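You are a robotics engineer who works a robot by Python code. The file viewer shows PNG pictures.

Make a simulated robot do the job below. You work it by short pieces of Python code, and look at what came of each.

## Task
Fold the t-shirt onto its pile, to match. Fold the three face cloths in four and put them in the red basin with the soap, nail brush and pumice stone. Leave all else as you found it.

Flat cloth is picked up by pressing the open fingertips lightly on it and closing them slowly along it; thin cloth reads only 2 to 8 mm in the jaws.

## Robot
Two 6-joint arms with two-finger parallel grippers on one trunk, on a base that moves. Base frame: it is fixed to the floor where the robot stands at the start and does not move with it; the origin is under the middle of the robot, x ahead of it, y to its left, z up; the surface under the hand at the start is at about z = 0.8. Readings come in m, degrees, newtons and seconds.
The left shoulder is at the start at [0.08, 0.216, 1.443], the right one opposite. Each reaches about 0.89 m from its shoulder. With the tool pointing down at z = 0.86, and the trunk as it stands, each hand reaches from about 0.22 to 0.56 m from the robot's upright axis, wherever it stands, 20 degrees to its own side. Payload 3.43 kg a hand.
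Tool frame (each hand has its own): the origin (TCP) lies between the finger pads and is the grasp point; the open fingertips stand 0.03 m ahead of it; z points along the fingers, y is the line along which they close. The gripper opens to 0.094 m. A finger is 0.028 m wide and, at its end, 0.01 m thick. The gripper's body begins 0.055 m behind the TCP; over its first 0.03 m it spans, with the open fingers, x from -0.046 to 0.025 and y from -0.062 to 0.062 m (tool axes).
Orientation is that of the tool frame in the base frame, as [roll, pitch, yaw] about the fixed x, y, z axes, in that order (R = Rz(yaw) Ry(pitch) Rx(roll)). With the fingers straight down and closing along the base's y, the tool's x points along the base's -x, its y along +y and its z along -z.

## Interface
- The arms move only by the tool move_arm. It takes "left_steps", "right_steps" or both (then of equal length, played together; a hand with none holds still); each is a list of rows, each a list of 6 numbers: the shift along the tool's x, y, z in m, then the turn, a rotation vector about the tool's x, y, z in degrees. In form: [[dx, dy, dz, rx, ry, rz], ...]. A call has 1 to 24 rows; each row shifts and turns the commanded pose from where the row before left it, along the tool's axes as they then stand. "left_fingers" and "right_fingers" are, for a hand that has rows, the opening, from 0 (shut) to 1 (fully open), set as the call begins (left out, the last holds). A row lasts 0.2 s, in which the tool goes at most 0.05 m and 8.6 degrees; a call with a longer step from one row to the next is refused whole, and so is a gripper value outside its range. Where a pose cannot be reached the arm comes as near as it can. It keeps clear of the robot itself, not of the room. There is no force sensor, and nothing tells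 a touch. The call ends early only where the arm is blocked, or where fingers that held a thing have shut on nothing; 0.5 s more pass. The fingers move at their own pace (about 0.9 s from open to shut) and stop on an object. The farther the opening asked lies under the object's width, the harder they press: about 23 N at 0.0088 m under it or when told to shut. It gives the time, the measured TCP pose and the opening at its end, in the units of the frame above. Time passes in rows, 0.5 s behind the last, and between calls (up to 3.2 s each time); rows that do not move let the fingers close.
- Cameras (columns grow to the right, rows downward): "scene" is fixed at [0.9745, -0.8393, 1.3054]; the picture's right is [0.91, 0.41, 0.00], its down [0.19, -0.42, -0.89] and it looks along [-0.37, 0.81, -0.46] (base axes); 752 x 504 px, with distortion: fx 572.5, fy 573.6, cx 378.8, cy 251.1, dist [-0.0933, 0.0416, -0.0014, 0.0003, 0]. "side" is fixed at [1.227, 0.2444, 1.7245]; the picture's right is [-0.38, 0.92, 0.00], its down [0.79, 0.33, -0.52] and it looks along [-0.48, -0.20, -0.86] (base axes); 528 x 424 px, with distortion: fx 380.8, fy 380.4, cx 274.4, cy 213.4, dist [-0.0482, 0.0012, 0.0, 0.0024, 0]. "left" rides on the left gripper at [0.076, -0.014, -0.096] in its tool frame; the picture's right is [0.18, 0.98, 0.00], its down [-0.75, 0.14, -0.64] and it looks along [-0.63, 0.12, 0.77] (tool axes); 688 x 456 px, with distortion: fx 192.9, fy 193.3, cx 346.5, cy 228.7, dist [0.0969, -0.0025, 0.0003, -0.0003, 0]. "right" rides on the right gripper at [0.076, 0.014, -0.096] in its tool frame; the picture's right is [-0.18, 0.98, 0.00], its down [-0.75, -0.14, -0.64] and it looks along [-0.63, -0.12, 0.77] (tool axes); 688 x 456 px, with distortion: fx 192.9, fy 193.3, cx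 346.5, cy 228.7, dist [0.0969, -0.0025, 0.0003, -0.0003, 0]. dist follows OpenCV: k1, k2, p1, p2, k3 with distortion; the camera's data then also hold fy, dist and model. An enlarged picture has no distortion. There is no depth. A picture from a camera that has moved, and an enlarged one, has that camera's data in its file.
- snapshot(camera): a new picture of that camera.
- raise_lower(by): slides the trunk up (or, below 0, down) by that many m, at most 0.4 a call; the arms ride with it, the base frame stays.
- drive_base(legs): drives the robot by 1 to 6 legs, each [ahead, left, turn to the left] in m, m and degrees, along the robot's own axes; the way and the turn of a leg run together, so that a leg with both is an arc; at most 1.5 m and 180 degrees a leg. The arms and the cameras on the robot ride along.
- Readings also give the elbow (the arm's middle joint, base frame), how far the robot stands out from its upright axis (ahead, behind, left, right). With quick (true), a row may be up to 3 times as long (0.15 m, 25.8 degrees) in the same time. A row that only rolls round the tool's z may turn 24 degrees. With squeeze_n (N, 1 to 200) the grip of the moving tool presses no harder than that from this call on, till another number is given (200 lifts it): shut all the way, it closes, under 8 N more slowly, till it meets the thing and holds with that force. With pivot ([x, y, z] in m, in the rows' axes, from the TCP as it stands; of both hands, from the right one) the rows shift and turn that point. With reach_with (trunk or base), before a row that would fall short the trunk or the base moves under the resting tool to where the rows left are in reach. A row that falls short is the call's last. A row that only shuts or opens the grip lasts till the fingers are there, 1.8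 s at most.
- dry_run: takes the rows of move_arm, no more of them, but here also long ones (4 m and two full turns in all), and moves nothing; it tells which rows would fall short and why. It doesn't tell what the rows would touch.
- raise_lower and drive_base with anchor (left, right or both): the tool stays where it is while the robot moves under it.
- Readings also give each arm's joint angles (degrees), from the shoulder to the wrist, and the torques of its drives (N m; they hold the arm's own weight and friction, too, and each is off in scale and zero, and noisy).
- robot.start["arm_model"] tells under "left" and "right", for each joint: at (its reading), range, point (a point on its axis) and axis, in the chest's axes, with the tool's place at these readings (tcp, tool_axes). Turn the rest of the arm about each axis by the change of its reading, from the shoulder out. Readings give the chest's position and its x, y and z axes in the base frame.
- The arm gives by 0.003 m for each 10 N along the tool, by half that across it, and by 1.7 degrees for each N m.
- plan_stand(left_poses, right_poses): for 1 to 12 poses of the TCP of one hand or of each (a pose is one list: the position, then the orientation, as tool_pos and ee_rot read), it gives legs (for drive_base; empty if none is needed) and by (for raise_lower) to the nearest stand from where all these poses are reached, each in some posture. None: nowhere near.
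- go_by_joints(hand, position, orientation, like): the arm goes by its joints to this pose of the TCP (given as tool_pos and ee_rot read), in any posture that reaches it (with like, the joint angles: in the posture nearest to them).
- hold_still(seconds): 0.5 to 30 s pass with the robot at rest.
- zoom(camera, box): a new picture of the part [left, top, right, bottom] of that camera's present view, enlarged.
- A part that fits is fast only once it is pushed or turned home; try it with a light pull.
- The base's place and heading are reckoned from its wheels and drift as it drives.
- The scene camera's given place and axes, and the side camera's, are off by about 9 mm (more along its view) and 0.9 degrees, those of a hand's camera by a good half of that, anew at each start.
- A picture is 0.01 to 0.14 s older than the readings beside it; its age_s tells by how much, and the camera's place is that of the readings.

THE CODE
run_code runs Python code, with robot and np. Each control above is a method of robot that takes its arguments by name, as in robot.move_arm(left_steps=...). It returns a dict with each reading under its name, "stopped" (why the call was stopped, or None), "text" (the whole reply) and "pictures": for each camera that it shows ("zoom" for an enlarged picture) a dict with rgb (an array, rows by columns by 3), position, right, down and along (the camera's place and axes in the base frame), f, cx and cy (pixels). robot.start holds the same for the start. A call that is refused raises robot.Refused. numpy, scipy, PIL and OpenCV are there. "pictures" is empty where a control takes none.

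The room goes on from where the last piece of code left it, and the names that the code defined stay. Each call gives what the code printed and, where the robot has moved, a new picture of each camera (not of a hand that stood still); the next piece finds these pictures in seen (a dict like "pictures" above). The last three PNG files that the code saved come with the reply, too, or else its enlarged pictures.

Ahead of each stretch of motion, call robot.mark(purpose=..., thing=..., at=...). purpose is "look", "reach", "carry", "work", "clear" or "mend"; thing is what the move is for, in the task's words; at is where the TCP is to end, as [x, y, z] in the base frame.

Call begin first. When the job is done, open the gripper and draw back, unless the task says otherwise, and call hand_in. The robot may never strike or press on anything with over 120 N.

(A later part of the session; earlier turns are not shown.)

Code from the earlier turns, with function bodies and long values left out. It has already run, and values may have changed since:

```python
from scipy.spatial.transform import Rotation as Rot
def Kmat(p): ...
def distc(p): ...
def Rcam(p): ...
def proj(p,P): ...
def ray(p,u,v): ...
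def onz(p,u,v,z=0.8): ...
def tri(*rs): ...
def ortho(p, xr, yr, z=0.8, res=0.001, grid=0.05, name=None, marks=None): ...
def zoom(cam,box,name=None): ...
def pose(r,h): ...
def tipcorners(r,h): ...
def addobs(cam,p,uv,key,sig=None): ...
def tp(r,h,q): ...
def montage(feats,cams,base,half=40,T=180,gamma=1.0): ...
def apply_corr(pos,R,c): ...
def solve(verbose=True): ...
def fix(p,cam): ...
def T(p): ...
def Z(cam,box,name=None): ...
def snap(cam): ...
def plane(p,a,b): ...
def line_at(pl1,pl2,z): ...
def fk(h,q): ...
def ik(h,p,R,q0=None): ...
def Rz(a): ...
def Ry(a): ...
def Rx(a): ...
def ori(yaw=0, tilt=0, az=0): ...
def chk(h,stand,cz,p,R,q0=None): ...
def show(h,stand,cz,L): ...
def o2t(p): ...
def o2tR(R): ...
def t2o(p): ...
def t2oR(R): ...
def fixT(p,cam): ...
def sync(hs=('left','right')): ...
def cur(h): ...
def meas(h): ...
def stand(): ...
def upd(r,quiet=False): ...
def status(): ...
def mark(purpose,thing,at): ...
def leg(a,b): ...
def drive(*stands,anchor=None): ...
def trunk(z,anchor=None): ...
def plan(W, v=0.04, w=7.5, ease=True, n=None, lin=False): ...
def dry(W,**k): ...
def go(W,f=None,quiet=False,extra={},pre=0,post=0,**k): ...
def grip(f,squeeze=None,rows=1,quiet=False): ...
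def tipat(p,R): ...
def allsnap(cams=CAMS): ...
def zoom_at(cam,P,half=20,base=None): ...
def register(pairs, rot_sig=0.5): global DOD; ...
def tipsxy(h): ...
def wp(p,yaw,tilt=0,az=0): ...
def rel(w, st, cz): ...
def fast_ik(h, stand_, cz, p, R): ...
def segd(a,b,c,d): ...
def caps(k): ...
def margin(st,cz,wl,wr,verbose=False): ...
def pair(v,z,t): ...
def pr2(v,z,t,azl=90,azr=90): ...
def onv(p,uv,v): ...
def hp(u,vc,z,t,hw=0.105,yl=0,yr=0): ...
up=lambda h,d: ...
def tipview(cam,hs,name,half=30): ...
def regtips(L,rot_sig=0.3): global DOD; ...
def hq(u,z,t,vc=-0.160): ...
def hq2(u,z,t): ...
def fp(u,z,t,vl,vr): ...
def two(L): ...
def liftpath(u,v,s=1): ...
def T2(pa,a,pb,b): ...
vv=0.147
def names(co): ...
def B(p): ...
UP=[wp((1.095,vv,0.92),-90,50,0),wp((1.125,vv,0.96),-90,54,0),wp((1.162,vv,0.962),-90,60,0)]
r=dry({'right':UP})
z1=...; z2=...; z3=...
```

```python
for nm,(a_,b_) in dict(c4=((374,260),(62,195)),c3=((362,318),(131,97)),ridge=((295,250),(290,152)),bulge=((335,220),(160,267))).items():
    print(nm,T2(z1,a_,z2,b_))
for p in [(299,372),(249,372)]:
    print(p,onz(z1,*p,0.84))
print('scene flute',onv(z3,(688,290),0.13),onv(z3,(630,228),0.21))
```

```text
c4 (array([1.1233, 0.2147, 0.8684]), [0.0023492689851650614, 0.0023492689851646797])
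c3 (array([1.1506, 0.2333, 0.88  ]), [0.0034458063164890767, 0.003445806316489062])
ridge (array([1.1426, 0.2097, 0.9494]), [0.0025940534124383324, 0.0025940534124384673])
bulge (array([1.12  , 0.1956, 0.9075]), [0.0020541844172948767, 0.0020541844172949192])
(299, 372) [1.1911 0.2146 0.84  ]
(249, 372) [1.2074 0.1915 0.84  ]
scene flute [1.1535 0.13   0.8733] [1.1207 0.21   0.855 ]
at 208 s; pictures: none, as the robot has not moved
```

```python
for cz in (1.325,1.30,1.27):
  print(cz)
  for u_,z_ in [(0.95,1.025),(0.85,1.0),(0.845,0.95),(0.90,0.925),(0.96,0.905),(1.01,0.875),(1.05,0.85),(1.068,0.836),(1.09,0.836),(1.135,0.815)]:
    print('  ',u_,z_,[(t,round(float(margin(stand(),cz,None,wp((u_,vv,z_),-90,t,0))),3)) for t in (10,15,20,25,30,35,40)])
```

```text
1.325
   0.95 1.025 [(10, -0.002), (15, 0.008), (20, 0.02), (25, 0.034), (30, 0.05), (35, 0.069), (40, 0.089)]
   0.85 1.0 [(10, -0.042), (15, -0.027), (20, -0.012), (25, 0.006), (30, 0.027), (35, 0.049), (40, 0.073)]
   0.845 0.95 [(10, -0.014), (15, 0.001), (20, 0.018), (25, 0.038), (30, 0.059), (35, 0.083), (40, 0.084)]
   0.9 0.925 [(10, 0.024), (15, 0.037), (20, 0.053), (25, 0.071), (30, 0.091), (35, 0.113), (40, 0.109)]
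   0.96 0.905 [(10, 0.068), (15, 0.079), (20, 0.092), (25, 0.107), (30, 0.125), (35, 0.145), (40, 0.143)]
   1.01 0.875 [(10, 0.054), (15, 0.101), (20, 0.133), (25, 0.154), (30, 0.168), (35, 0.178), (40, 0.166)]
   1.05 0.85 [(10, -1.0), (15, -1.0), (20, -0.016), (25, 0.059), (30, 0.094), (35, 0.118), (40, 0.135)]
   1.068 0.836 [(10, -1.0), (15, -1.0), (20, -1.0), (25, -1.0), (30, 0.022), (35, 0.064), (40, 0.087)]
   1.09 0.836 [(10, -1.0), (15, -1.0), (20, -1.0), (25, -1.0), (30, -1.0), (35, -1.0), (40, 0.023)]
   1.135 0.815 [(10, -1.0), (15, -1.0), (20, -1.0), (25, -1.0), (30, -1.0), (35, -1.0), (40, -1.0)]
1.3
   0.95 1.025 [(10, -0.014), (15, -0.004), (20, 0.007), (25, 0.021), (30, 0.037), (35, 0.055), (40, 0.074)]
   0.85 1.0 [(10, -0.056), (15, -0.042), (20, -0.027), (25, -0.009), (30, 0.01), (35, 0.032), (40, 0.055)]
   0.845 0.95 [(10, -0.029), (15, -0.014), (20, 0.002), (25, 0.021), (30, 0.042), (35, 0.065), (40, 0.09)]
   0.9 0.925 [(10, 0.009), (15, 0.023), (20, 0.038), (25, 0.056), (30, 0.075), (35, 0.097), (40, 0.102)]
   0.96 0.905 [(10, 0.054), (15, 0.064), (20, 0.077), (25, 0.092), (30, 0.11), (35, 0.129), (40, 0.121)]
   1.01 0.875 [(10, 0.077), (15, 0.117), (20, 0.125), (25, 0.137), (30, 0.152), (35, 0.155), (40, 0.143)]
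   1.05 0.85 [(10, -1.0), (15, -1.0), (20, 0.039), (25, 0.086), (30, 0.116), (35, 0.138), (40, 0.154)]
   1.068 0.836 [(10, -1.0), (15, -1.0), (20, -1.0), (25, 0.004), (30, 0.062), (35, 0.092), (40, 0.113)]
   1.09 0.836 [(10, -1.0), (15, -1.0), (20, -1.0), (25, -1.0), (30, -1.0), (35, 0.029), (40, 0.064)]
   1.135 0.815 [(10, -1.0), (15, -1.0), (20, -1.0), (25, -1.0), (30, -1.0), (35, -1.0), (40, -1.0)]
1.27
   0.95 1.025 [(10, -0.027), (15, -0.018), (20, -0.007), (25, 0.006), (30, 0.021), (35, 0.038), (40, 0.057)]
   0.85 1.0 [(10, -0.072), (15, -0.059), (20, -0.044), (25, -0.028), (30, -0.01), (35, 0.011), (40, 0.034)]
   0.845 0.95 [(10, -0.047), (15, -0.032), (20, -0.016), (25, 0.002), (30, 0.022), (35, 0.044), (40, 0.066)]
   0.9 0.925 [(10, -0.007), (15, 0.005), (20, 0.02), (25, 0.037), (30, 0.056), (35, 0.077), (40, 0.077)]
   0.96 0.905 [(10, 0.037), (15, 0.047), (20, 0.06), (25, 0.075), (30, 0.092), (35, 0.107), (40, 0.097)]
   1.01 0.875 [(10, 0.095), (15, 0.098), (20, 0.107), (25, 0.119), (30, 0.134), (35, 0.13), (40, 0.117)]
   1.05 0.85 [(10, -1.0), (15, 0.001), (20, 0.071), (25, 0.109), (30, 0.137), (35, 0.157), (40, 0.143)]
   1.068 0.836 [(10, -1.0), (15, -1.0), (20, -1.0), (25, 0.053), (30, 0.092), (35, 0.118), (40, 0.137)]
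   1.09 0.836 [(10, -1.0), (15, -1.0), (20, -1.0), (25, -1.0), (30, 0.026), (35, 0.07), (40, 0.097)]
   1.135 0.815 [(10, -1.0), (15, -1.0), (20, -1.0), (25, -1.0), (30, -1.0), (35, -1.0), (40, -1.0)]
at 208 s; pictures: none, as the robot has not moved
```

```python
OUT=[wp((1.09,vv,1.0),-90,50,0),wp((0.96,vv,1.025),-90,38,0),wp((0.875,vv,1.0),-90,30,0),wp((0.855,vv,0.955),-90,24,0),wp((0.895,vv,0.932),-90,18,0)]
r=dry({'right':OUT}); print(r['text'][:200])
if 'every row' in r['text']:
    mark('mend','yellow face cloth',OUT[-1][0])
    go({'right':OUT})
    z1=Z('side',[150,200,270,320],'z1.png')
    z2=Z('right',[190,20,450,240],'z2.png')
    z3=Z('scene',[480,210,680,370],'z3.png')
```

```text
11 rows: every row is in reach
every row is in reach
t=211.8 stand [0.256 0.411 0.529] chest z 1.325
  left [0.6242 0.6126 0.8911] off mm [ 0.  -0.2  0. ] deg 0.0 grip 0.0502 q [  -3.9  -12.   132.7   -1.1 -110.5  -86.4] tq [ 0.61  4.87  6.09 -0.02  0.21 -0.02] el [0.3  0.63 0.96]
  right [0.886  0.1479 0.9596] off mm [ 0.2  0.9 -0.9] deg 0.4 grip 0.0095 q [   6.    26.6   95.4    1.6 -103.7   85.3] tq [ 0.79 16.78  7.89 -0.06  0.31 -0.25] el [0.53 0.18 1.02]
at 212 s; pictures: scene, right, side, z1.png, z2.png, z3.png
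```

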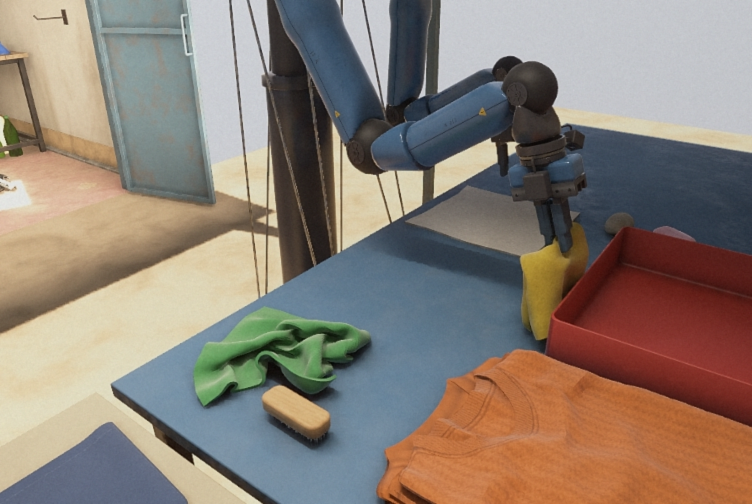

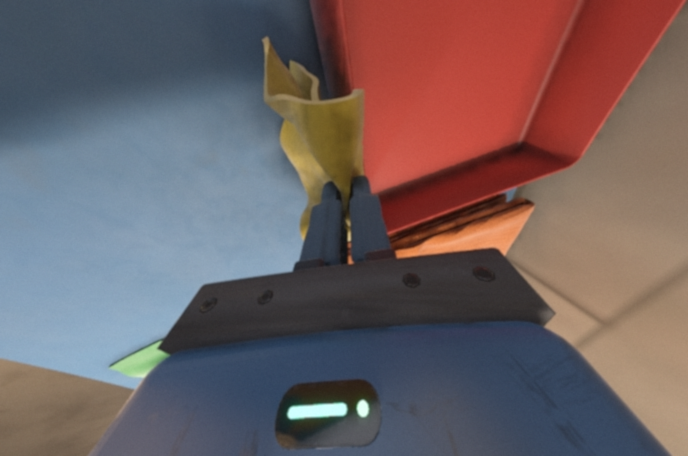

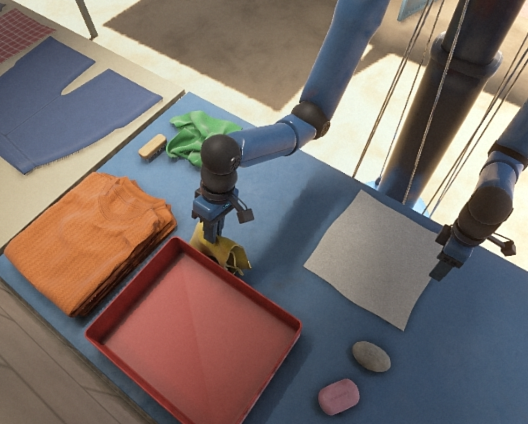

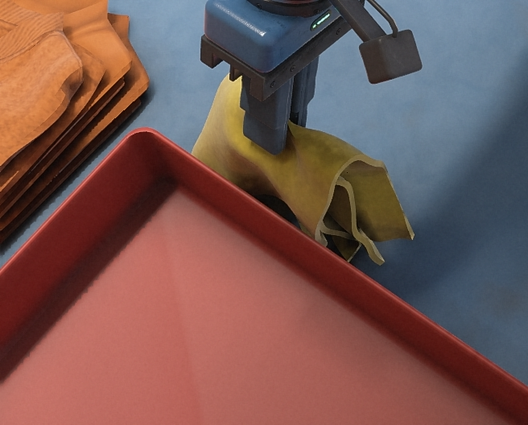

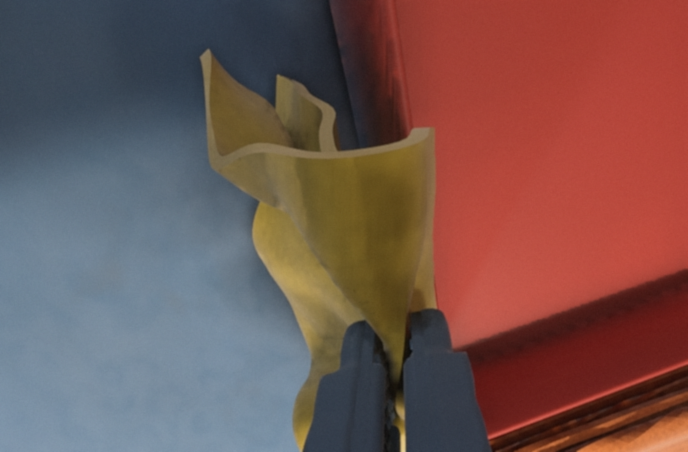

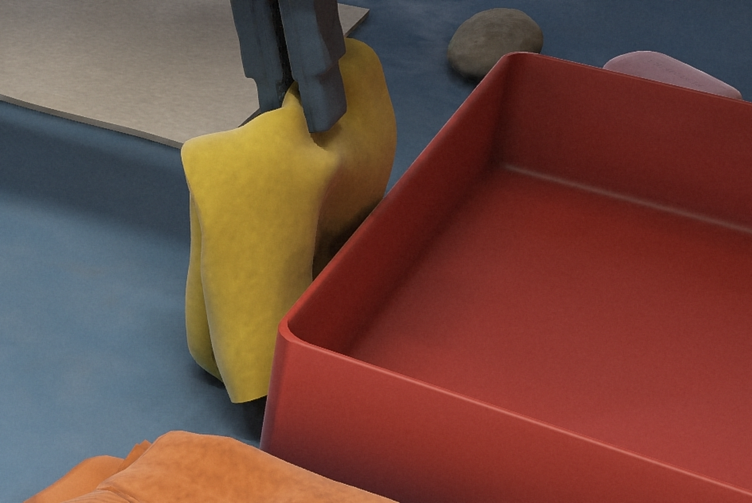

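```python
IN=[wp((0.935,vv,0.926),-90,14,0),wp((0.98,vv,0.908),-90,12,0),wp((1.018,vv,0.882),-90,16,0)]
r=dry({'right':IN}); print(r['text'][:200])
if 'every row' in r['text']:
    mark('carry','yellow face cloth',(1.05,vv,0.862))
    go({'right':IN})
    z1=Z('side',[140,220,260,340],'z1.png')
    z2=Z('right',[130,20,450,260],'z2.png')
    z3=Z('scene',[520,230,720,390],'z3.png')
```

```text
5 rows: every row is in reach
every row is in reach
t=214.0 stand [0.256 0.411 0.529] chest z 1.325
  left [0.6239 0.6126 0.8912] off mm [-0.3 -0.2  0.1] deg 0.0 grip 0.0502 q [  -3.9  -12.   132.7   -1.1 -110.5  -86.4] tq [ 0.42  4.86  6.39  0.    0.21 -0.02] el [0.3  0.63 0.96]
  right [1.0104 0.1476 0.9103] off mm [ 0.6  0.6 -0.5] deg 0.2 grip 0.0095 q [  4.8  48.8  46.6   1.1 -79.5  85.7] tq [ 0.98 21.41  8.88 -0.08  0.23 -0.2 ] el [0.64 0.17 1.12]
at 214 s; pictures: scene, right, side, z1.png, z2.png, z3.png
```

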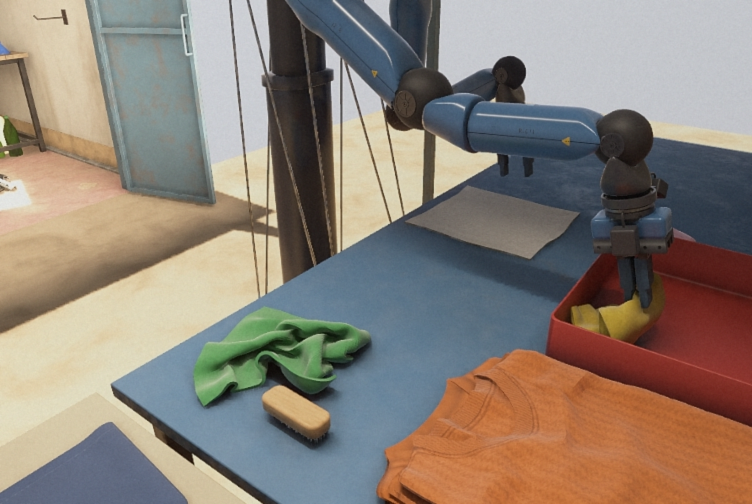

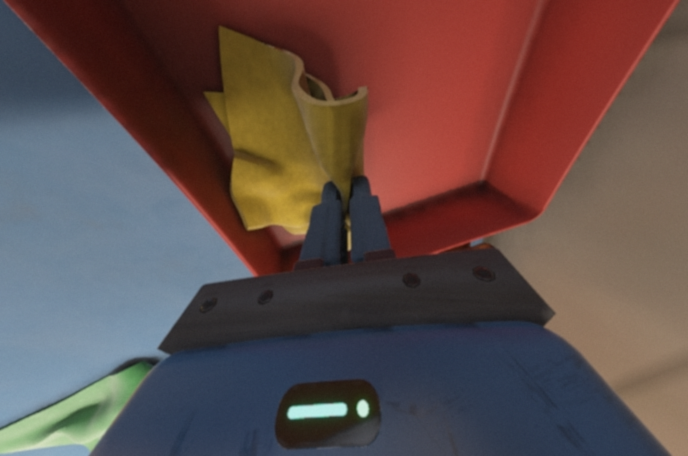

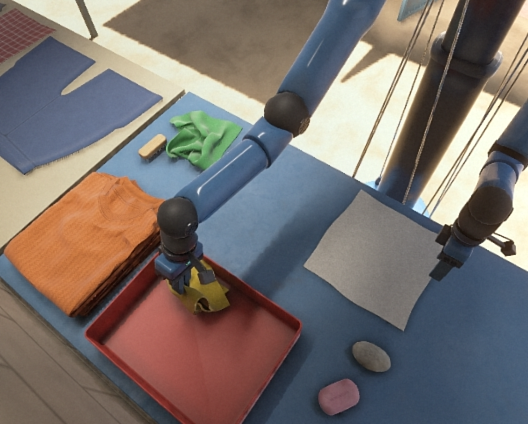

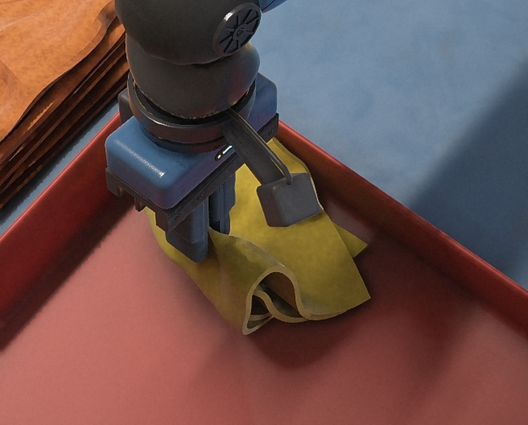

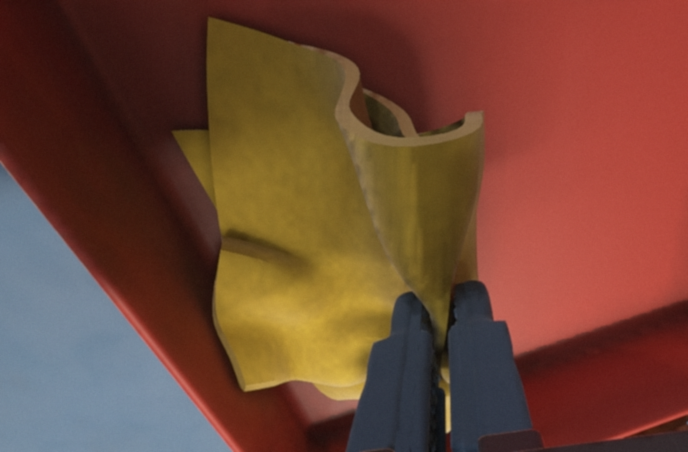

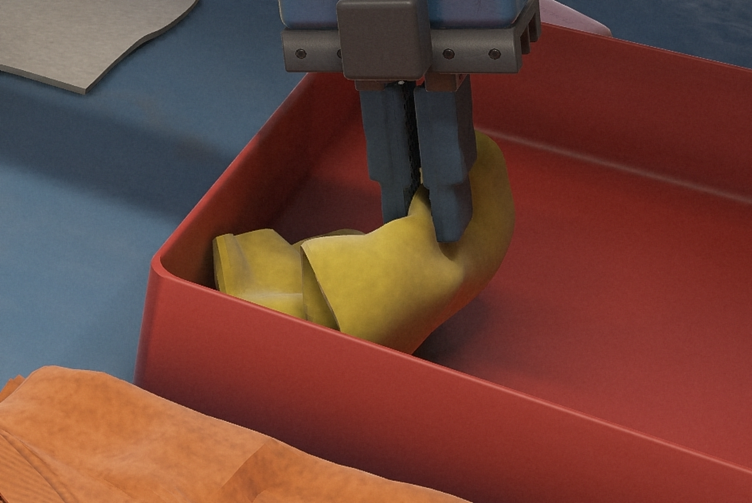

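```python
IN=[wp((1.05,vv,0.866),-90,22,0),wp((1.072,vv,0.850),-90,29,0),wp((1.082,vv,0.836),-90,37,0)]
print([round(float(margin(stand(),1.325,None,w)),3) for w in IN])
r=dry({'right':IN}); print(r['text'][:200])
if 'every row' in r['text']:
    go({'right':IN})
    z1=Z('side',[130,240,250,360],'z1.png')
    z2=Z('right',[180,20,500,280],'z2.png')
    z3=Z('scene',[540,250,740,410],'z3.png')
```

```text
[0.052, 0.022, 0.033]
4 rows: every row is in reach
every row is in reach
t=215.9 stand [0.256 0.411 0.529] chest z 1.325
  left [0.624  0.6127 0.8911] off mm [-0.2 -0.1  0. ] deg 0.0 grip 0.0502 q [  -3.9  -12.   132.7   -1.1 -110.5  -86.4] tq [0.87 4.69 6.28 0.   0.2  0.01] el [0.3  0.63 0.96]
  right [1.0636 0.1472 0.8601] off mm [-0.4  0.2  0.1] deg 0.4 grip 0.0094 q [  5.   48.6  31.9   3.5 -43.9  84. ] tq [ 1.17 21.36  8.14  0.1   0.65 -0.29] el [0.63 0.17 1.11]
at 216 s; pictures: scene, right, side, z1.png, z2.png, z3.png
```

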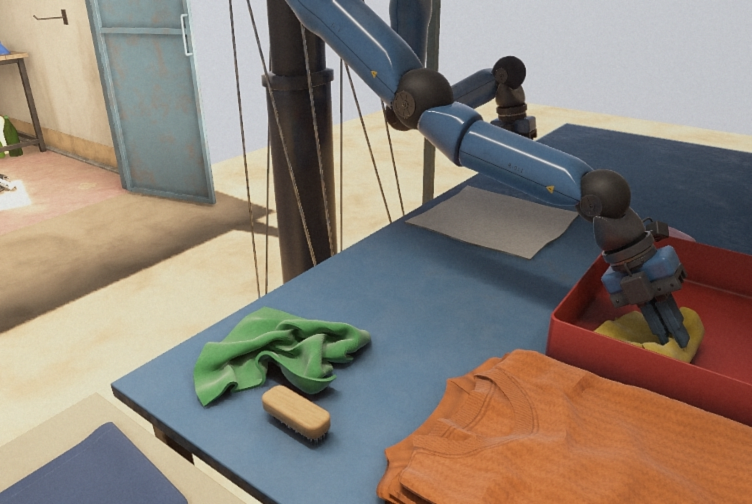

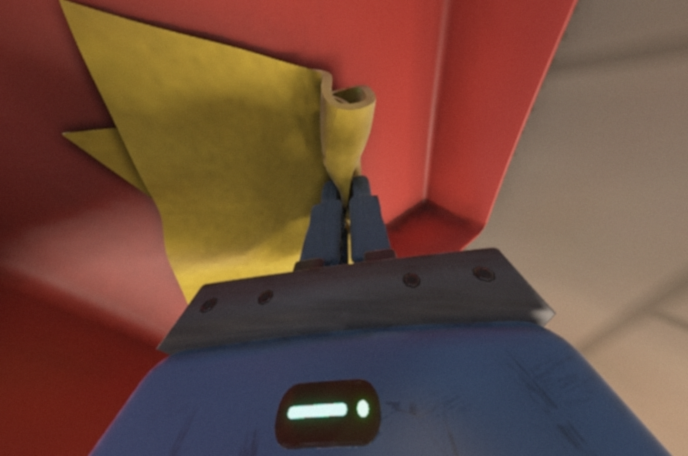

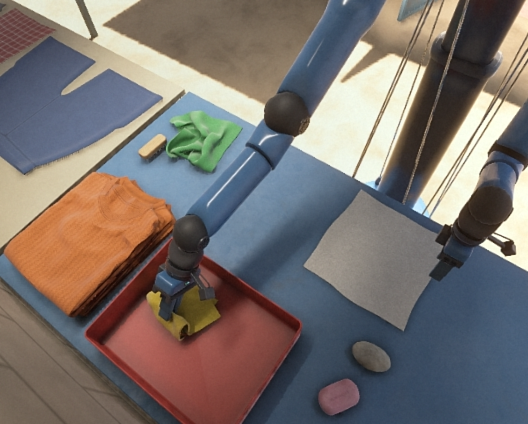

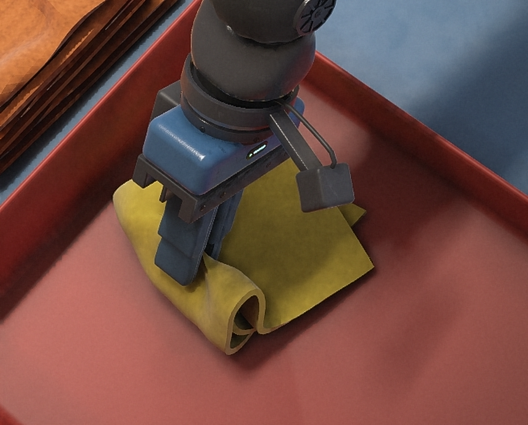

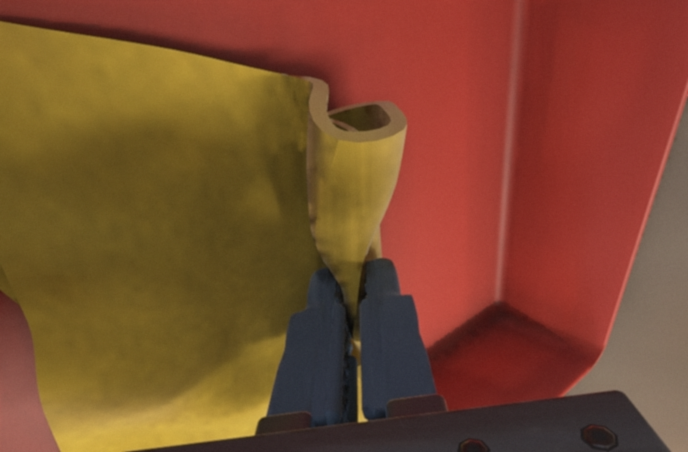

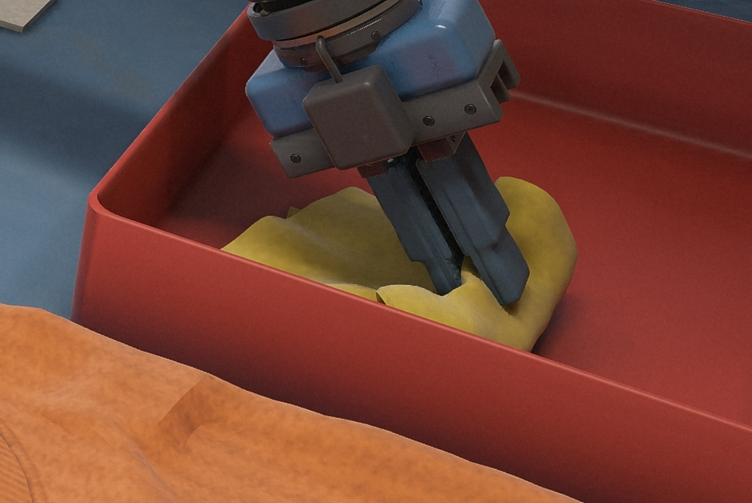

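```python
ortho(z1,(0.92,1.16),(0.03,0.29),z=0.81,name='o1.png',res=0.0004,grid=0.025,marks=tipsxy('right'))
z2=Z('scene',[590,300,720,387],'z2.png')
z3=Z('right',[100,60,420,330],'z3.png')
```

```text
at 216 s; pictures: o1.png, z2.png, z3.png
```

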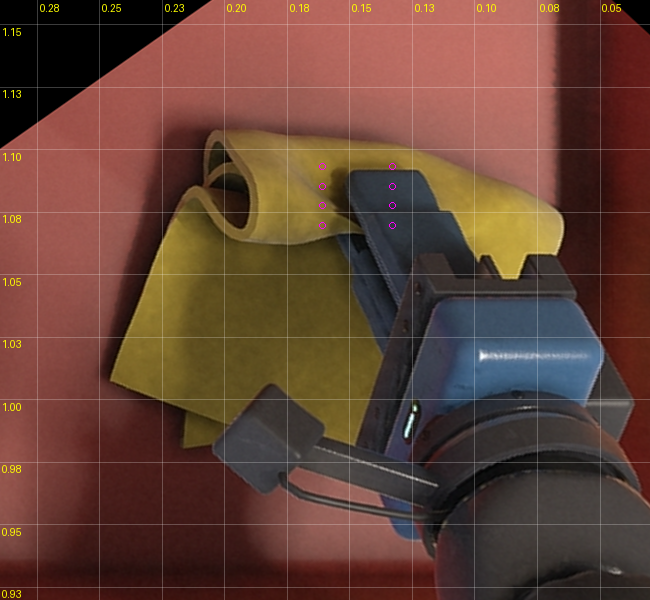

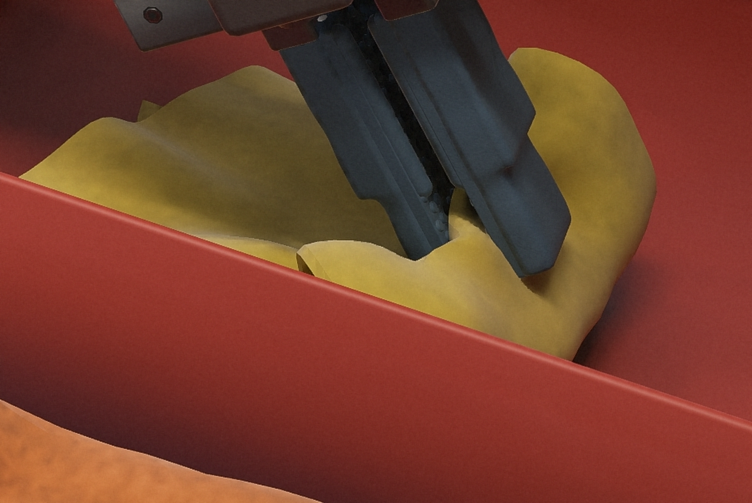

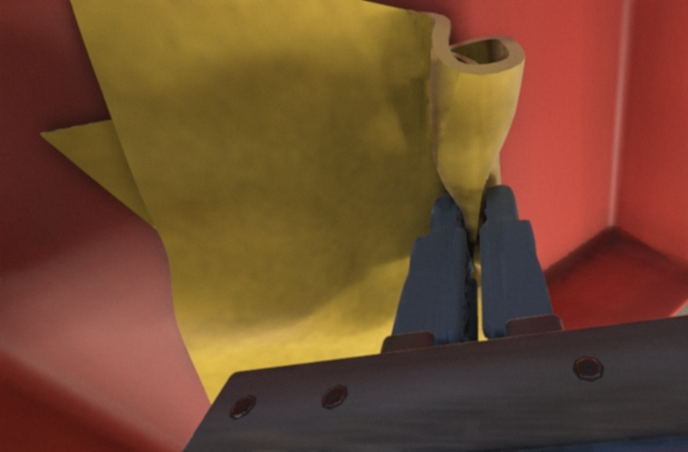

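```python
REL=[wp((1.092,vv,0.843),-90,40,0),wp((1.104,vv,0.851),-90,43,0)]
print([round(float(margin(stand(),1.325,None,w)),3) for w in REL])
r=dry({'right':REL}); print(r['text'][:200])
if 'every row' in r['text']:
    mark('clear','yellow face cloth',REL[-1][0])
    go({'right':REL},f={'right':0.05},pre=1,v=0.01)
    z1=Z('side',[130,240,250,360],'z1.png')
    z2=Z('right',[180,20,500,280],'z2.png')
    z3=Z('scene',[552,260,752,400],'z3.png')
```

```text
[0.031, 0.018]
1 rows: every row is in reach
every row is in reach
t=217.9 stand [0.256 0.411 0.529] chest z 1.325
  left [0.6241 0.6127 0.8912] off mm [-0.1 -0.1  0.1] deg 0.0 grip 0.0502 q [  -3.9  -12.   132.7   -1.1 -110.6  -86.4] tq [ 0.75  4.83  6.33 -0.03  0.26 -0.02] el [0.3  0.63 0.96]
  right [1.0835 0.1481 0.8729] off mm [-0.1  1.1 -0. ] deg 0.3 grip 0.0494 q [  4.9  50.3  28.4   4.7 -35.9  83.2] tq [ 0.94 21.2   9.03 -0.04  0.64 -0.27] el [0.64 0.17 1.12]
at 218 s; pictures: scene, right, side, z1.png, z2.png, z3.png
```

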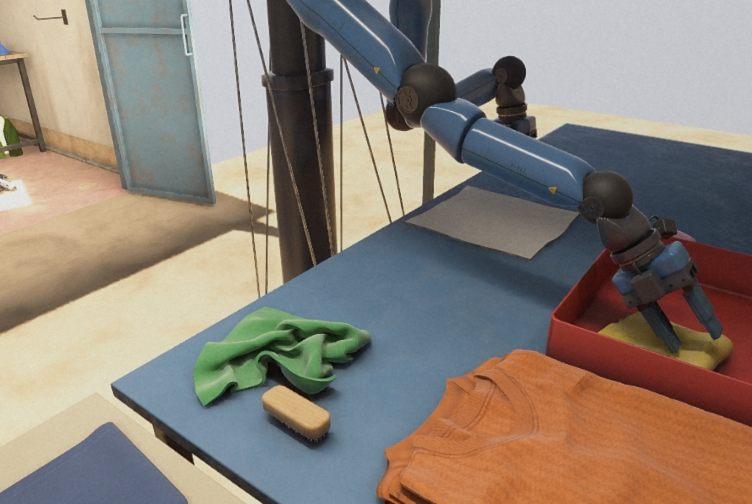

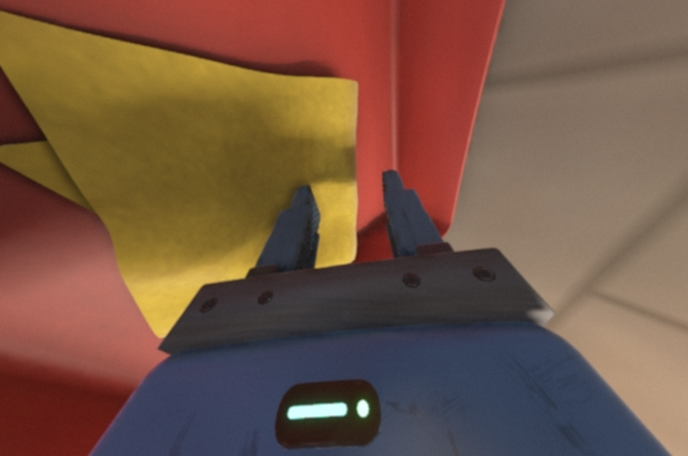

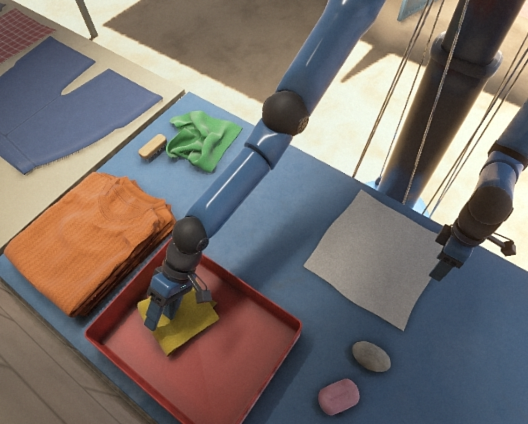

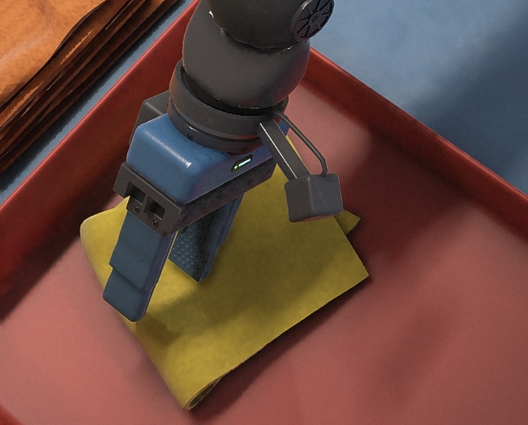

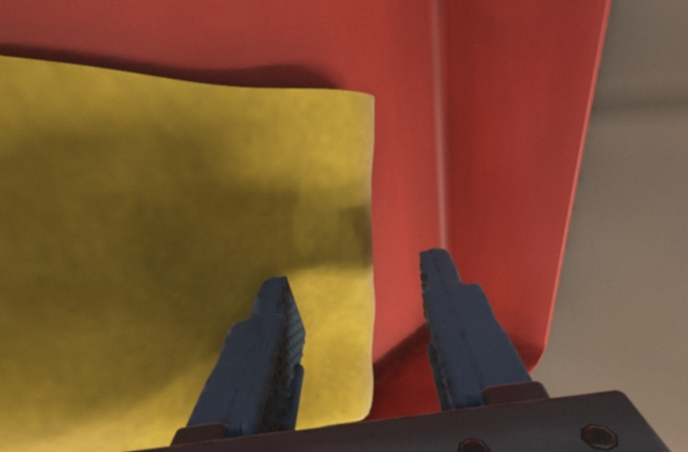

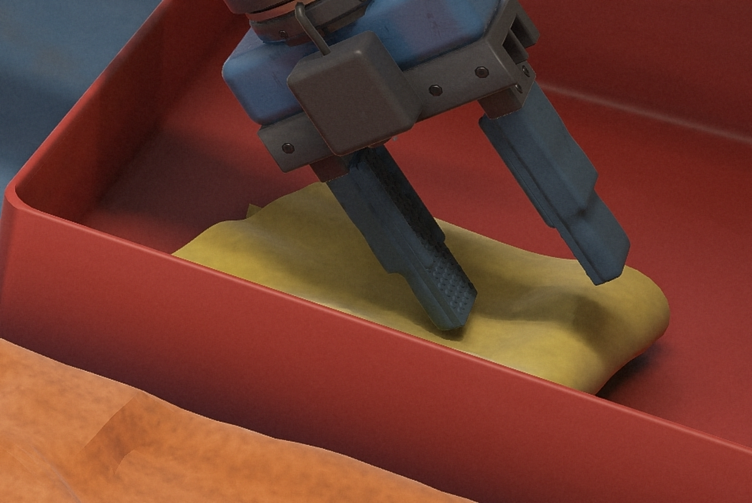

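```python
zg=Z('side',[290,175,470,345])
ortho(zg,(0.46,0.83),(0.29,0.67),z=0.804,name='o1.png',res=0.0005,grid=0.025)
ortho(snap('left'),(0.46,0.83),(0.45,0.70),z=0.804,name='o2.png',res=0.0005,grid=0.025)
```

```text
at 218 s; pictures: o1.png, o2.png
```

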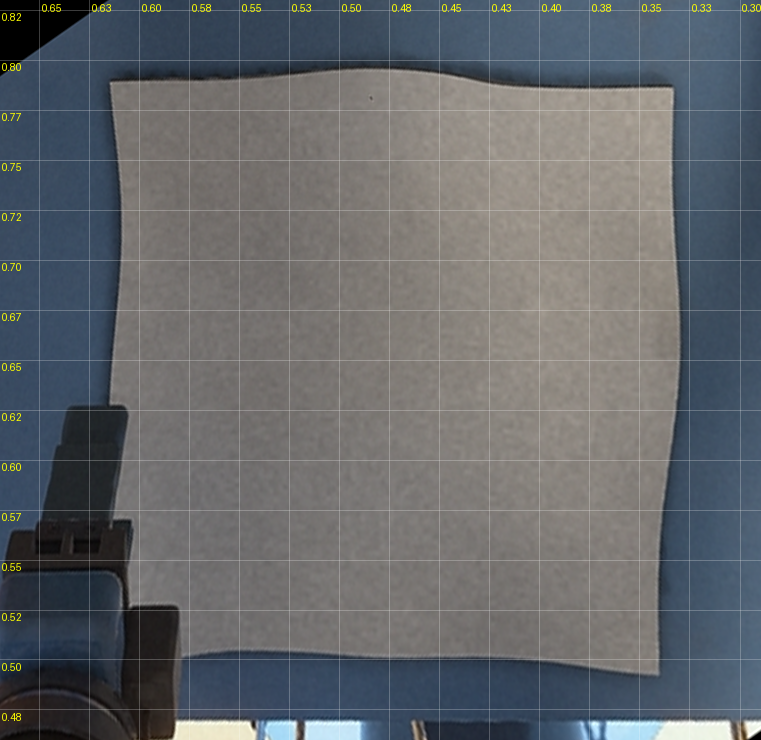

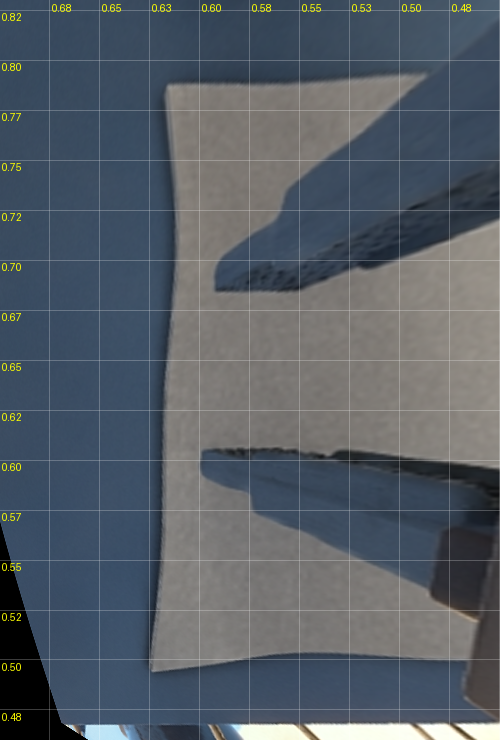

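```python
Rw=[wp((1.06,0.16,0.91),-90,42,0),wp((0.93,0.22,0.935),-90,33,0),wp((0.76,0.32,0.885),-90,15,0),wp((0.648,0.362,0.83),-90,2,0),wp((0.641,0.364,0.815),-90),wp((0.641,0.364,0.801),-90)]
l0=cur('left')
Lw=[l0,l0,l0,wp((0.642,0.585,0.828),-90,2,0),wp((0.644,0.582,0.815),-90),wp((0.644,0.582,0.801),-90)]
W={'left':Lw,'right':Rw}
print([round(float(margin(stand(),1.325,a_,b_)),3) for a_,b_ in zip(Lw,Rw)])
r=dry(W); print(r['text'][:300])
if 'every row' in r['text']:
    mark('reach','grey face cloth',Rw[-1][0])
    go(W,f={'left':0.046,'right':0.046})
    z1=Z('scene',[390,140,610,285],'z1.png')
    zb=Z('side',[100,250,260,380],'z2.png')
    ortho(zb,(0.92,1.2),(0.02,0.32),z=0.815,name='o1.png',res=0.0004,grid=0.025)
```

```text
[0.013, 0.013, 0.013, 0.002, 0.005, 0.015]
16 rows: every row is in reach
every row is in reach
t=221.6 stand [0.256 0.411 0.429] chest z 1.325
  left [0.6446 0.5813 0.8337] off mm [ 0.6 -0.7  2.7] deg 0.2 grip 0.0461 q [  -8.6   -5.4  116.     0.1 -110.5  -81.8] tq [ 0.99  4.08  3.37 -0.04 -0.22 -0.03] el [0.34 0.63 0.96]
  right [0.6402 0.3644 0.8337] off mm [-0.8  0.4  2.7] deg 0.4 grip 0.0461 q [ -28.8   -0.4  110.6    0.  -110.   119.4] tq [ 0.44  5.26  4.4   0.28 -0.21 -0.32] el [0.37 0.21 0.96]
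at 222 s; pictures: scene, right, left, side, z1.png, z2.png, o1.png
```

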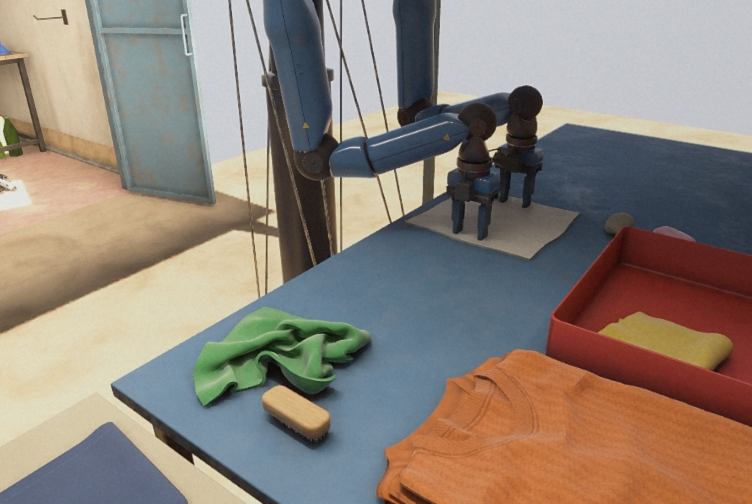

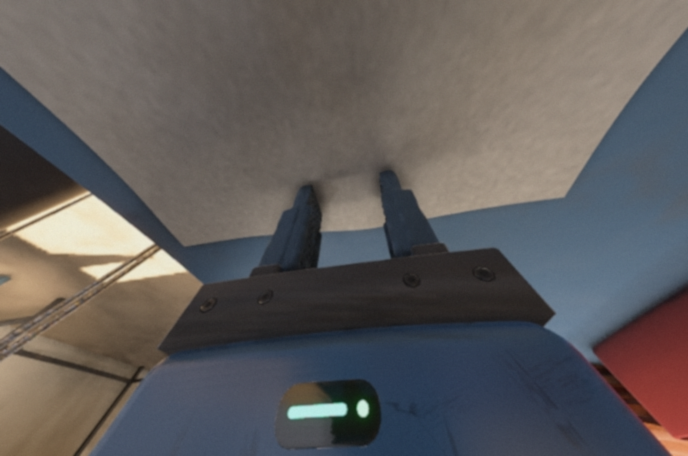

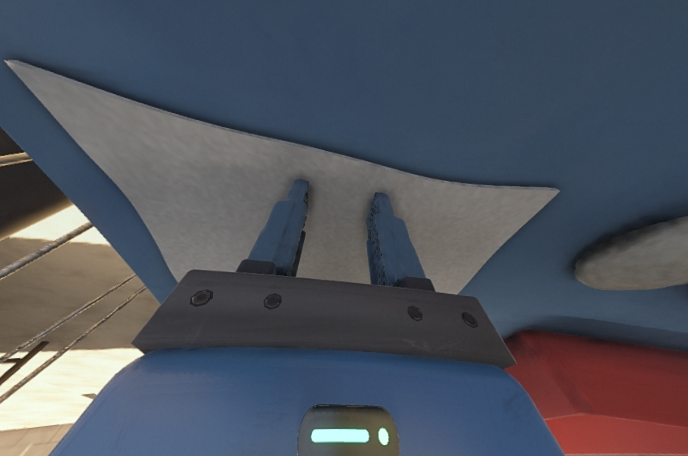

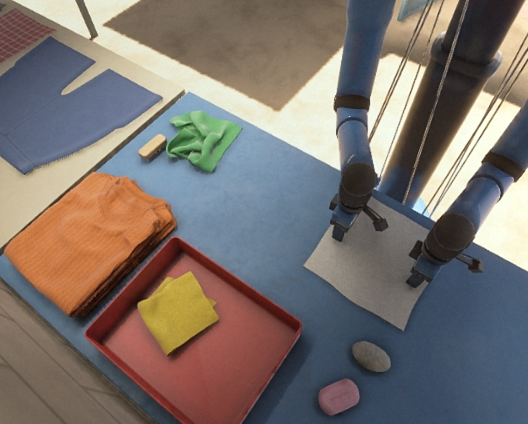

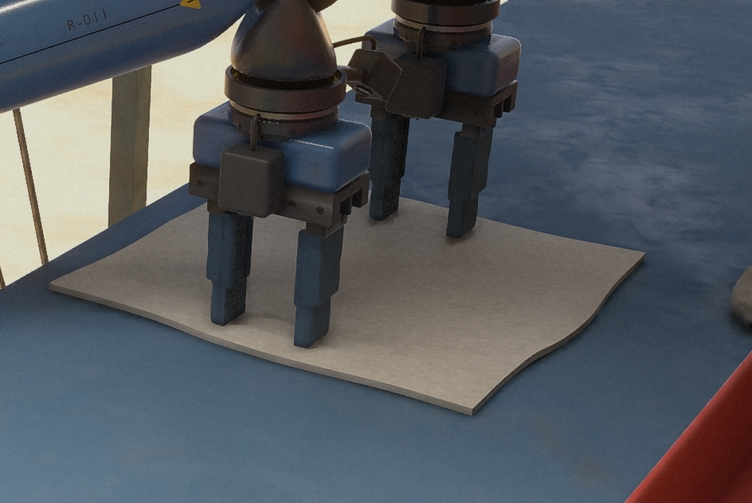

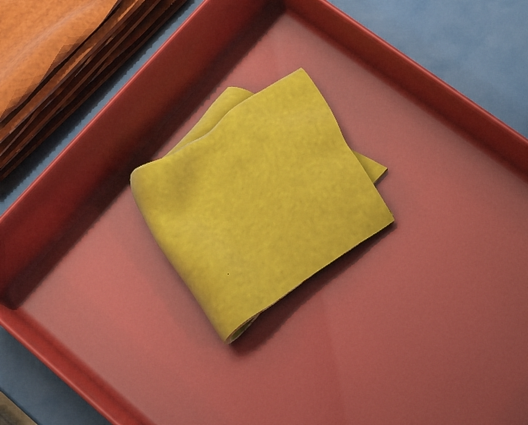

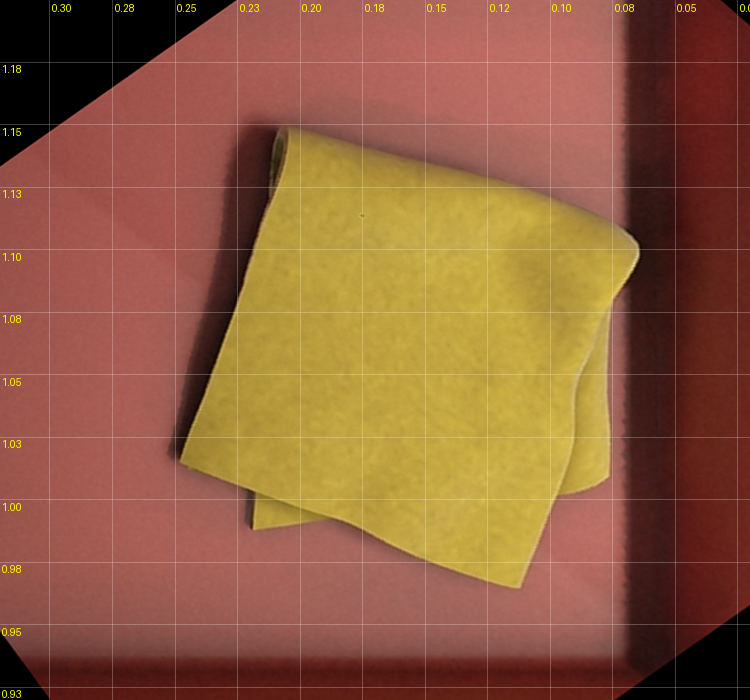

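```python
def pr_(uc,vc,z,psi,t,hw,yl=-90,yr=-90):
    s_,c_=np.sin(np.radians(psi)),np.cos(np.radians(psi))
    az=psi if t>=0 else psi+180
    return (wp((uc-hw*s_,vc+hw*c_,z),yl+psi,abs(t),az),wp((uc+hw*s_,vc-hw*c_,z),yr+psi,abs(t),az))
st=stand()
ROT=[(0.6425,0.473,0.94,0,0),(0.66,0.43,0.95,30,0),(0.675,0.37,0.95,60,-5),(0.68,0.33,0.945,90,-15),(0.68,0.36,0.915,90,-20),(0.68,0.41,0.87,90,-25),(0.68,0.45,0.822,90,-30)]
for cz in (1.44,1.46,1.48,1.50):
    print(cz,[ (round(float(margin(st,cz,pr_(*a_,0.109)[0],None)),3),round(float(margin(st,cz,None,pr_(*a_,0.109)[1])),3)) for a_ in ROT])
    print('   pinch2',[round(float(margin(st,cz,*pr_(u_,0.39,z_,0,t_,0.052,-90,90))),3) for u_,z_,t_ in [(0.68,0.804,0),(0.68,0.94,0),(0.72,0.94,10),(0.85,0.95,15)]])
for sv in (0.411,0.32):
  for cz in (1.2,1.24,1.28,1.32):
    print(sv,cz,[round(float(margin((0.256,sv,0),cz,*pr_(u_,0.32,z_,0,t_,0.052,-90,90))),3) for u_,z_,t_ in [(0.85,0.95,25),(0.895,0.93,20),(0.935,0.925,15),(0.98,0.905,15),(1.02,0.88,20),(1.05,0.855,28),(1.06,0.836,33),(1.08,0.85,40)]])
```

```text
1.44 [(-0.003, -0.001), (-0.01, -0.001), (-0.007, 0.001), (0.024, 0.011), (0.035, 0.03), (0.046, 0.072), (0.039, -1.0)]
   pinch2 [-0.0, -0.0, -0.0, -0.0]
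1.46 [(0.012, 0.013), (0.005, 0.013), (0.008, 0.014), (0.026, 0.024), (0.034, 0.044), (0.046, 0.067), (0.038, -1.0)]
   pinch2 [-0.0, -0.0, -0.0, -0.0]
1.48 [(0.027, 0.028), (0.02, 0.027), (0.022, 0.028), (0.027, 0.038), (0.034, 0.059), (0.047, 0.024), (0.037, -1.0)]
   pinch2 [-0.0, -0.0, -0.0, -0.0]
1.5 [(0.034, 0.033), (0.035, 0.041), (0.035, 0.041), (0.027, 0.052), (0.034, 0.074), (0.046, -1.0), (0.036, -1.0)]
   pinch2 [-0.0, -0.0, -0.0, -0.0]
0.411 1.2 [-0.038, -0.022, -0.011, -0.0, -0.0, -0.0, -0.0, -0.0]
0.411 1.24 [-0.014, -0.0, -0.0, -0.0, -0.0, -0.0, -0.0, -0.0]
0.411 1.28 [-0.0, -0.0, -0.0, -0.0, -0.0, -1.0, -1.0, -1.0]
0.411 1.32 [-0.0, -0.0, -0.0, -0.0, -1.0, -1.0, -1.0, -1.0]
0.32 1.2 [-0.03, -0.013, -0.001, -0.0, -0.0, -0.0, -0.0, -0.0]
0.32 1.24 [-0.008, -0.0, -0.0, -0.0, -0.0, -0.0, -0.0, -0.0]
0.32 1.28 [-0.0, -0.0, -0.0, -0.0, -0.0, -0.0, -0.0, -0.0]
0.32 1.32 [-0.0, -0.0, -0.0, -0.0, -0.0, -0.0, -0.0, -0.0]
at 222 s; pictures: none, as the robot has not moved
```

```python
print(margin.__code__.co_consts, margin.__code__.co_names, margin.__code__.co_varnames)
margin(st,1.46,*pr_(0.68,0.39,0.804,0,0,0.052,-90,90),verbose=True)
def m2(st,cz,p): return (round(float(margin(st,cz,p[0],None)),3),round(float(margin(st,cz,None,p[1])),3))
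for cz in (1.46,):
    print([m2(st,cz,pr_(u_,0.39,z_,0,t_,0.052,-90,90)) for u_,z_,t_ in [(0.66,0.804,0),(0.66,0.94,0),(0.72,0.94,10),(0.85,0.95,15)]])
    print([m2(st,cz,pr_(0.66,v_,0.822,90,t_,0.109)) for v_,t_ in [(0.45,-30),(0.45,-20),(0.42,-30),(0.42,-20),(0.40,-30)]])
for sv in (0.411,0.32):
  for cz in (1.24,1.27,1.30):
    print(sv,cz,[min(m2((0.256,sv,0),cz,pr_(u_,0.32,z_,0,t_,0.052,-90,90))) for u_,z_,t_ in [(0.85,0.95,25),(0.895,0.93,20),(0.935,0.925,15),(0.98,0.905,15),(1.02,0.88,20),(1.05,0.855,28),(1.06,0.836,33),(1.08,0.85,40)]])
```

```text
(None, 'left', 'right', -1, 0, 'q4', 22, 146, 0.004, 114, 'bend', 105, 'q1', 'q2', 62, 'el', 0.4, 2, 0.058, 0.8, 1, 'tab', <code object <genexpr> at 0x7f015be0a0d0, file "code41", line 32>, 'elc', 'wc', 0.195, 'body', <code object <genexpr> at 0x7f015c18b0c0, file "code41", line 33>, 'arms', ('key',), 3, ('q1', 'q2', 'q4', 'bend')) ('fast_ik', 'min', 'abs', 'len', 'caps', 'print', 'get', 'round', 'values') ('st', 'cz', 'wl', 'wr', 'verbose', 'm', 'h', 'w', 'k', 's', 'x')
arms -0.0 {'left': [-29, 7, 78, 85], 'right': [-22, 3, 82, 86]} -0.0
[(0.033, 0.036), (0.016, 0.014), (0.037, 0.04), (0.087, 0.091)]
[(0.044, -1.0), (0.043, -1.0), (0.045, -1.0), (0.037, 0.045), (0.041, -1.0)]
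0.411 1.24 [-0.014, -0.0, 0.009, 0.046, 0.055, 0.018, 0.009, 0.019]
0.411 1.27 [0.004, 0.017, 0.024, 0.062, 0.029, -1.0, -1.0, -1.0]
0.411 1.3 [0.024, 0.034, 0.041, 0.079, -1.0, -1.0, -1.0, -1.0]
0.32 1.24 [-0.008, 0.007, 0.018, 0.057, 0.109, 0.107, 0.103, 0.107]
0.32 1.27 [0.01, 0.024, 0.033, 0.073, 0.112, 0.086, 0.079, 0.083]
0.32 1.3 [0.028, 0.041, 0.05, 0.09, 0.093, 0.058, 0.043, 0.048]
at 222 s; pictures: none, as the robot has not moved
```

```python
def pv_(uc,vc,z,t,hw,sp=0):
    # hands back to back, closing along u, tilt t toward +u, each splayed outward by sp degrees
    out=[]
    for s_,y_ in ((1,-90),(-1,90)):
        R=ori(y_,t,0)
        R=R@Rot.from_rotvec(np.radians(sp)*np.array([0,1,0])*SPS).as_matrix()
        out.append(tipat(np.array([uc,vc+s_*hw,z]),R))
    return tuple(out)
SPS=1
w_=pv_(0.7,0.41,0.82,0,0.052,5); print(w_[0][0],w_[1][0])
if w_[0][0][1]<0.41+0.052: SPS=-1
w_=pv_(0.7,0.41,0.82,0,0.052,5); print(w_[0][0],w_[1][0],SPS)
for hw,sp in [(0.056,0),(0.052,0),(0.048,0),(0.05,3),(0.045,5)]:
    Lq=[(wp((0.70,0.55,0.83),-90,5,0),wp((0.70,0.27,0.83),0,5,0)),pv_(0.72,0.41,0.82,3,0.10),pv_(0.72,0.41,0.81,0,hw,sp)]
    r=dry(two(Lq)); print(hw,sp,r['text'][:400])
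```

```text
0.7 0.7
Traceback (most recent call last):
  File "code130", line 11, in <module>
    if w_[0][0][1]<0.41+0.052: SPS=-1
       ~~~~~~~~^^^
IndexError: invalid index to scalar variable.
at 222 s; pictures: none, as the robot has not moved
```

```python
def pv_(uc,vc,z,t,hw,sp=0):
    out=[]
    for s_,y_ in ((1,-90),(-1,90)):
        R=ori(y_,t,0)
        R=R@Rot.from_rotvec(np.radians(sp)*np.array([0,1,0])*SPS).as_matrix()
        out.append((tipat(np.array([uc,vc+s_*hw,z]),R),R))
    return tuple(out)
SPS=1
w_=pv_(0.7,0.41,0.82,0,0.052,5); print(w_[0][0],w_[1][0])
if w_[0][0][1]<0.41+0.052: SPS=-1
w_=pv_(0.7,0.41,0.82,0,0.052,5); print(w_[0][0],w_[1][0],SPS)
for hw,sp in [(0.056,0),(0.052,0),(0.048,0),(0.05,3),(0.045,5)]:
    Lq=[(wp((0.70,0.55,0.83),-90,5,0),wp((0.70,0.27,0.83),0,5,0)),pv_(0.72,0.41,0.82,3,0.10),pv_(0.72,0.41,0.81,0,hw,sp)]
    r=dry(two(Lq)); print(hw,sp,r['text'][:400])
```

```text
[0.7    0.4594 0.8499] [0.7    0.3606 0.8499]
[0.7    0.4646 0.8499] [0.7    0.3554 0.8499] -1
27 rows: every row is in reach
0.056 0 every row is in reach
27 rows: every row is in reach
0.052 0 every row is in reach
27 rows: every row is in reach
0.048 0 every row is in reach
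27 rows: every row is in reach
0.05 3 every row is in reach
27 rows: every row is in reach
0.045 5 every row is in reach
at 222 s; pictures: scene, side
```

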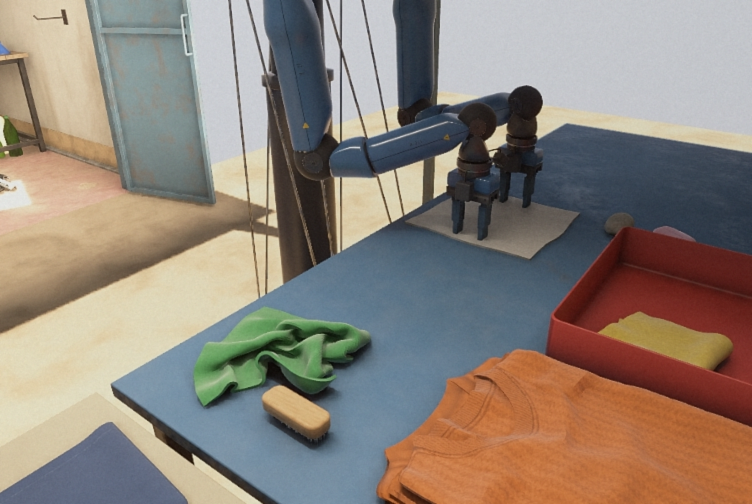

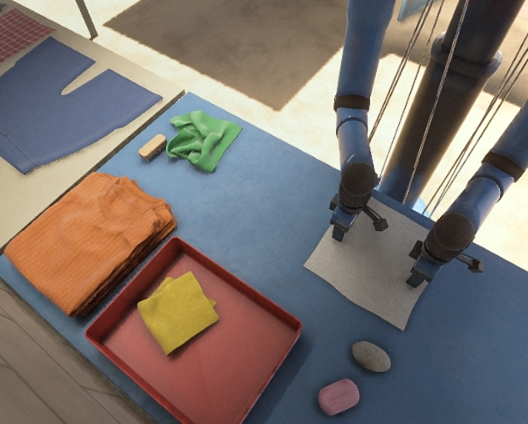

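```python
mark('reach','grey face cloth',cur('right')[0])
grip({'left':0,'right':0},squeeze=7.5)
z1=Z('scene',[390,140,610,285],'z1.png')
```

```text
t=225.6 stand [0.256 0.411 0.429] chest z 1.325
  left [0.6446 0.5814 0.8337] off mm [ 0.6 -0.6  2.7] deg 0.2 grip 0.0052 q [  -8.7   -5.5  116.1    0.  -110.5  -81.7] tq [ 1.63  4.04  3.4  -0.33 -0.36  0.04] el [0.34 0.63 0.96]
  right [0.6396 0.3647 0.8338] off mm [-1.4  0.7  2.8] deg 0.3 grip 0.0062 q [ -28.8   -0.4  110.8    0.2 -110.2  119.5] tq [ 1.2   6.01  5.32 -0.43  0.05 -0.25] el [0.37 0.21 0.96]
at 226 s; pictures: scene, right, left, side, z1.png
```

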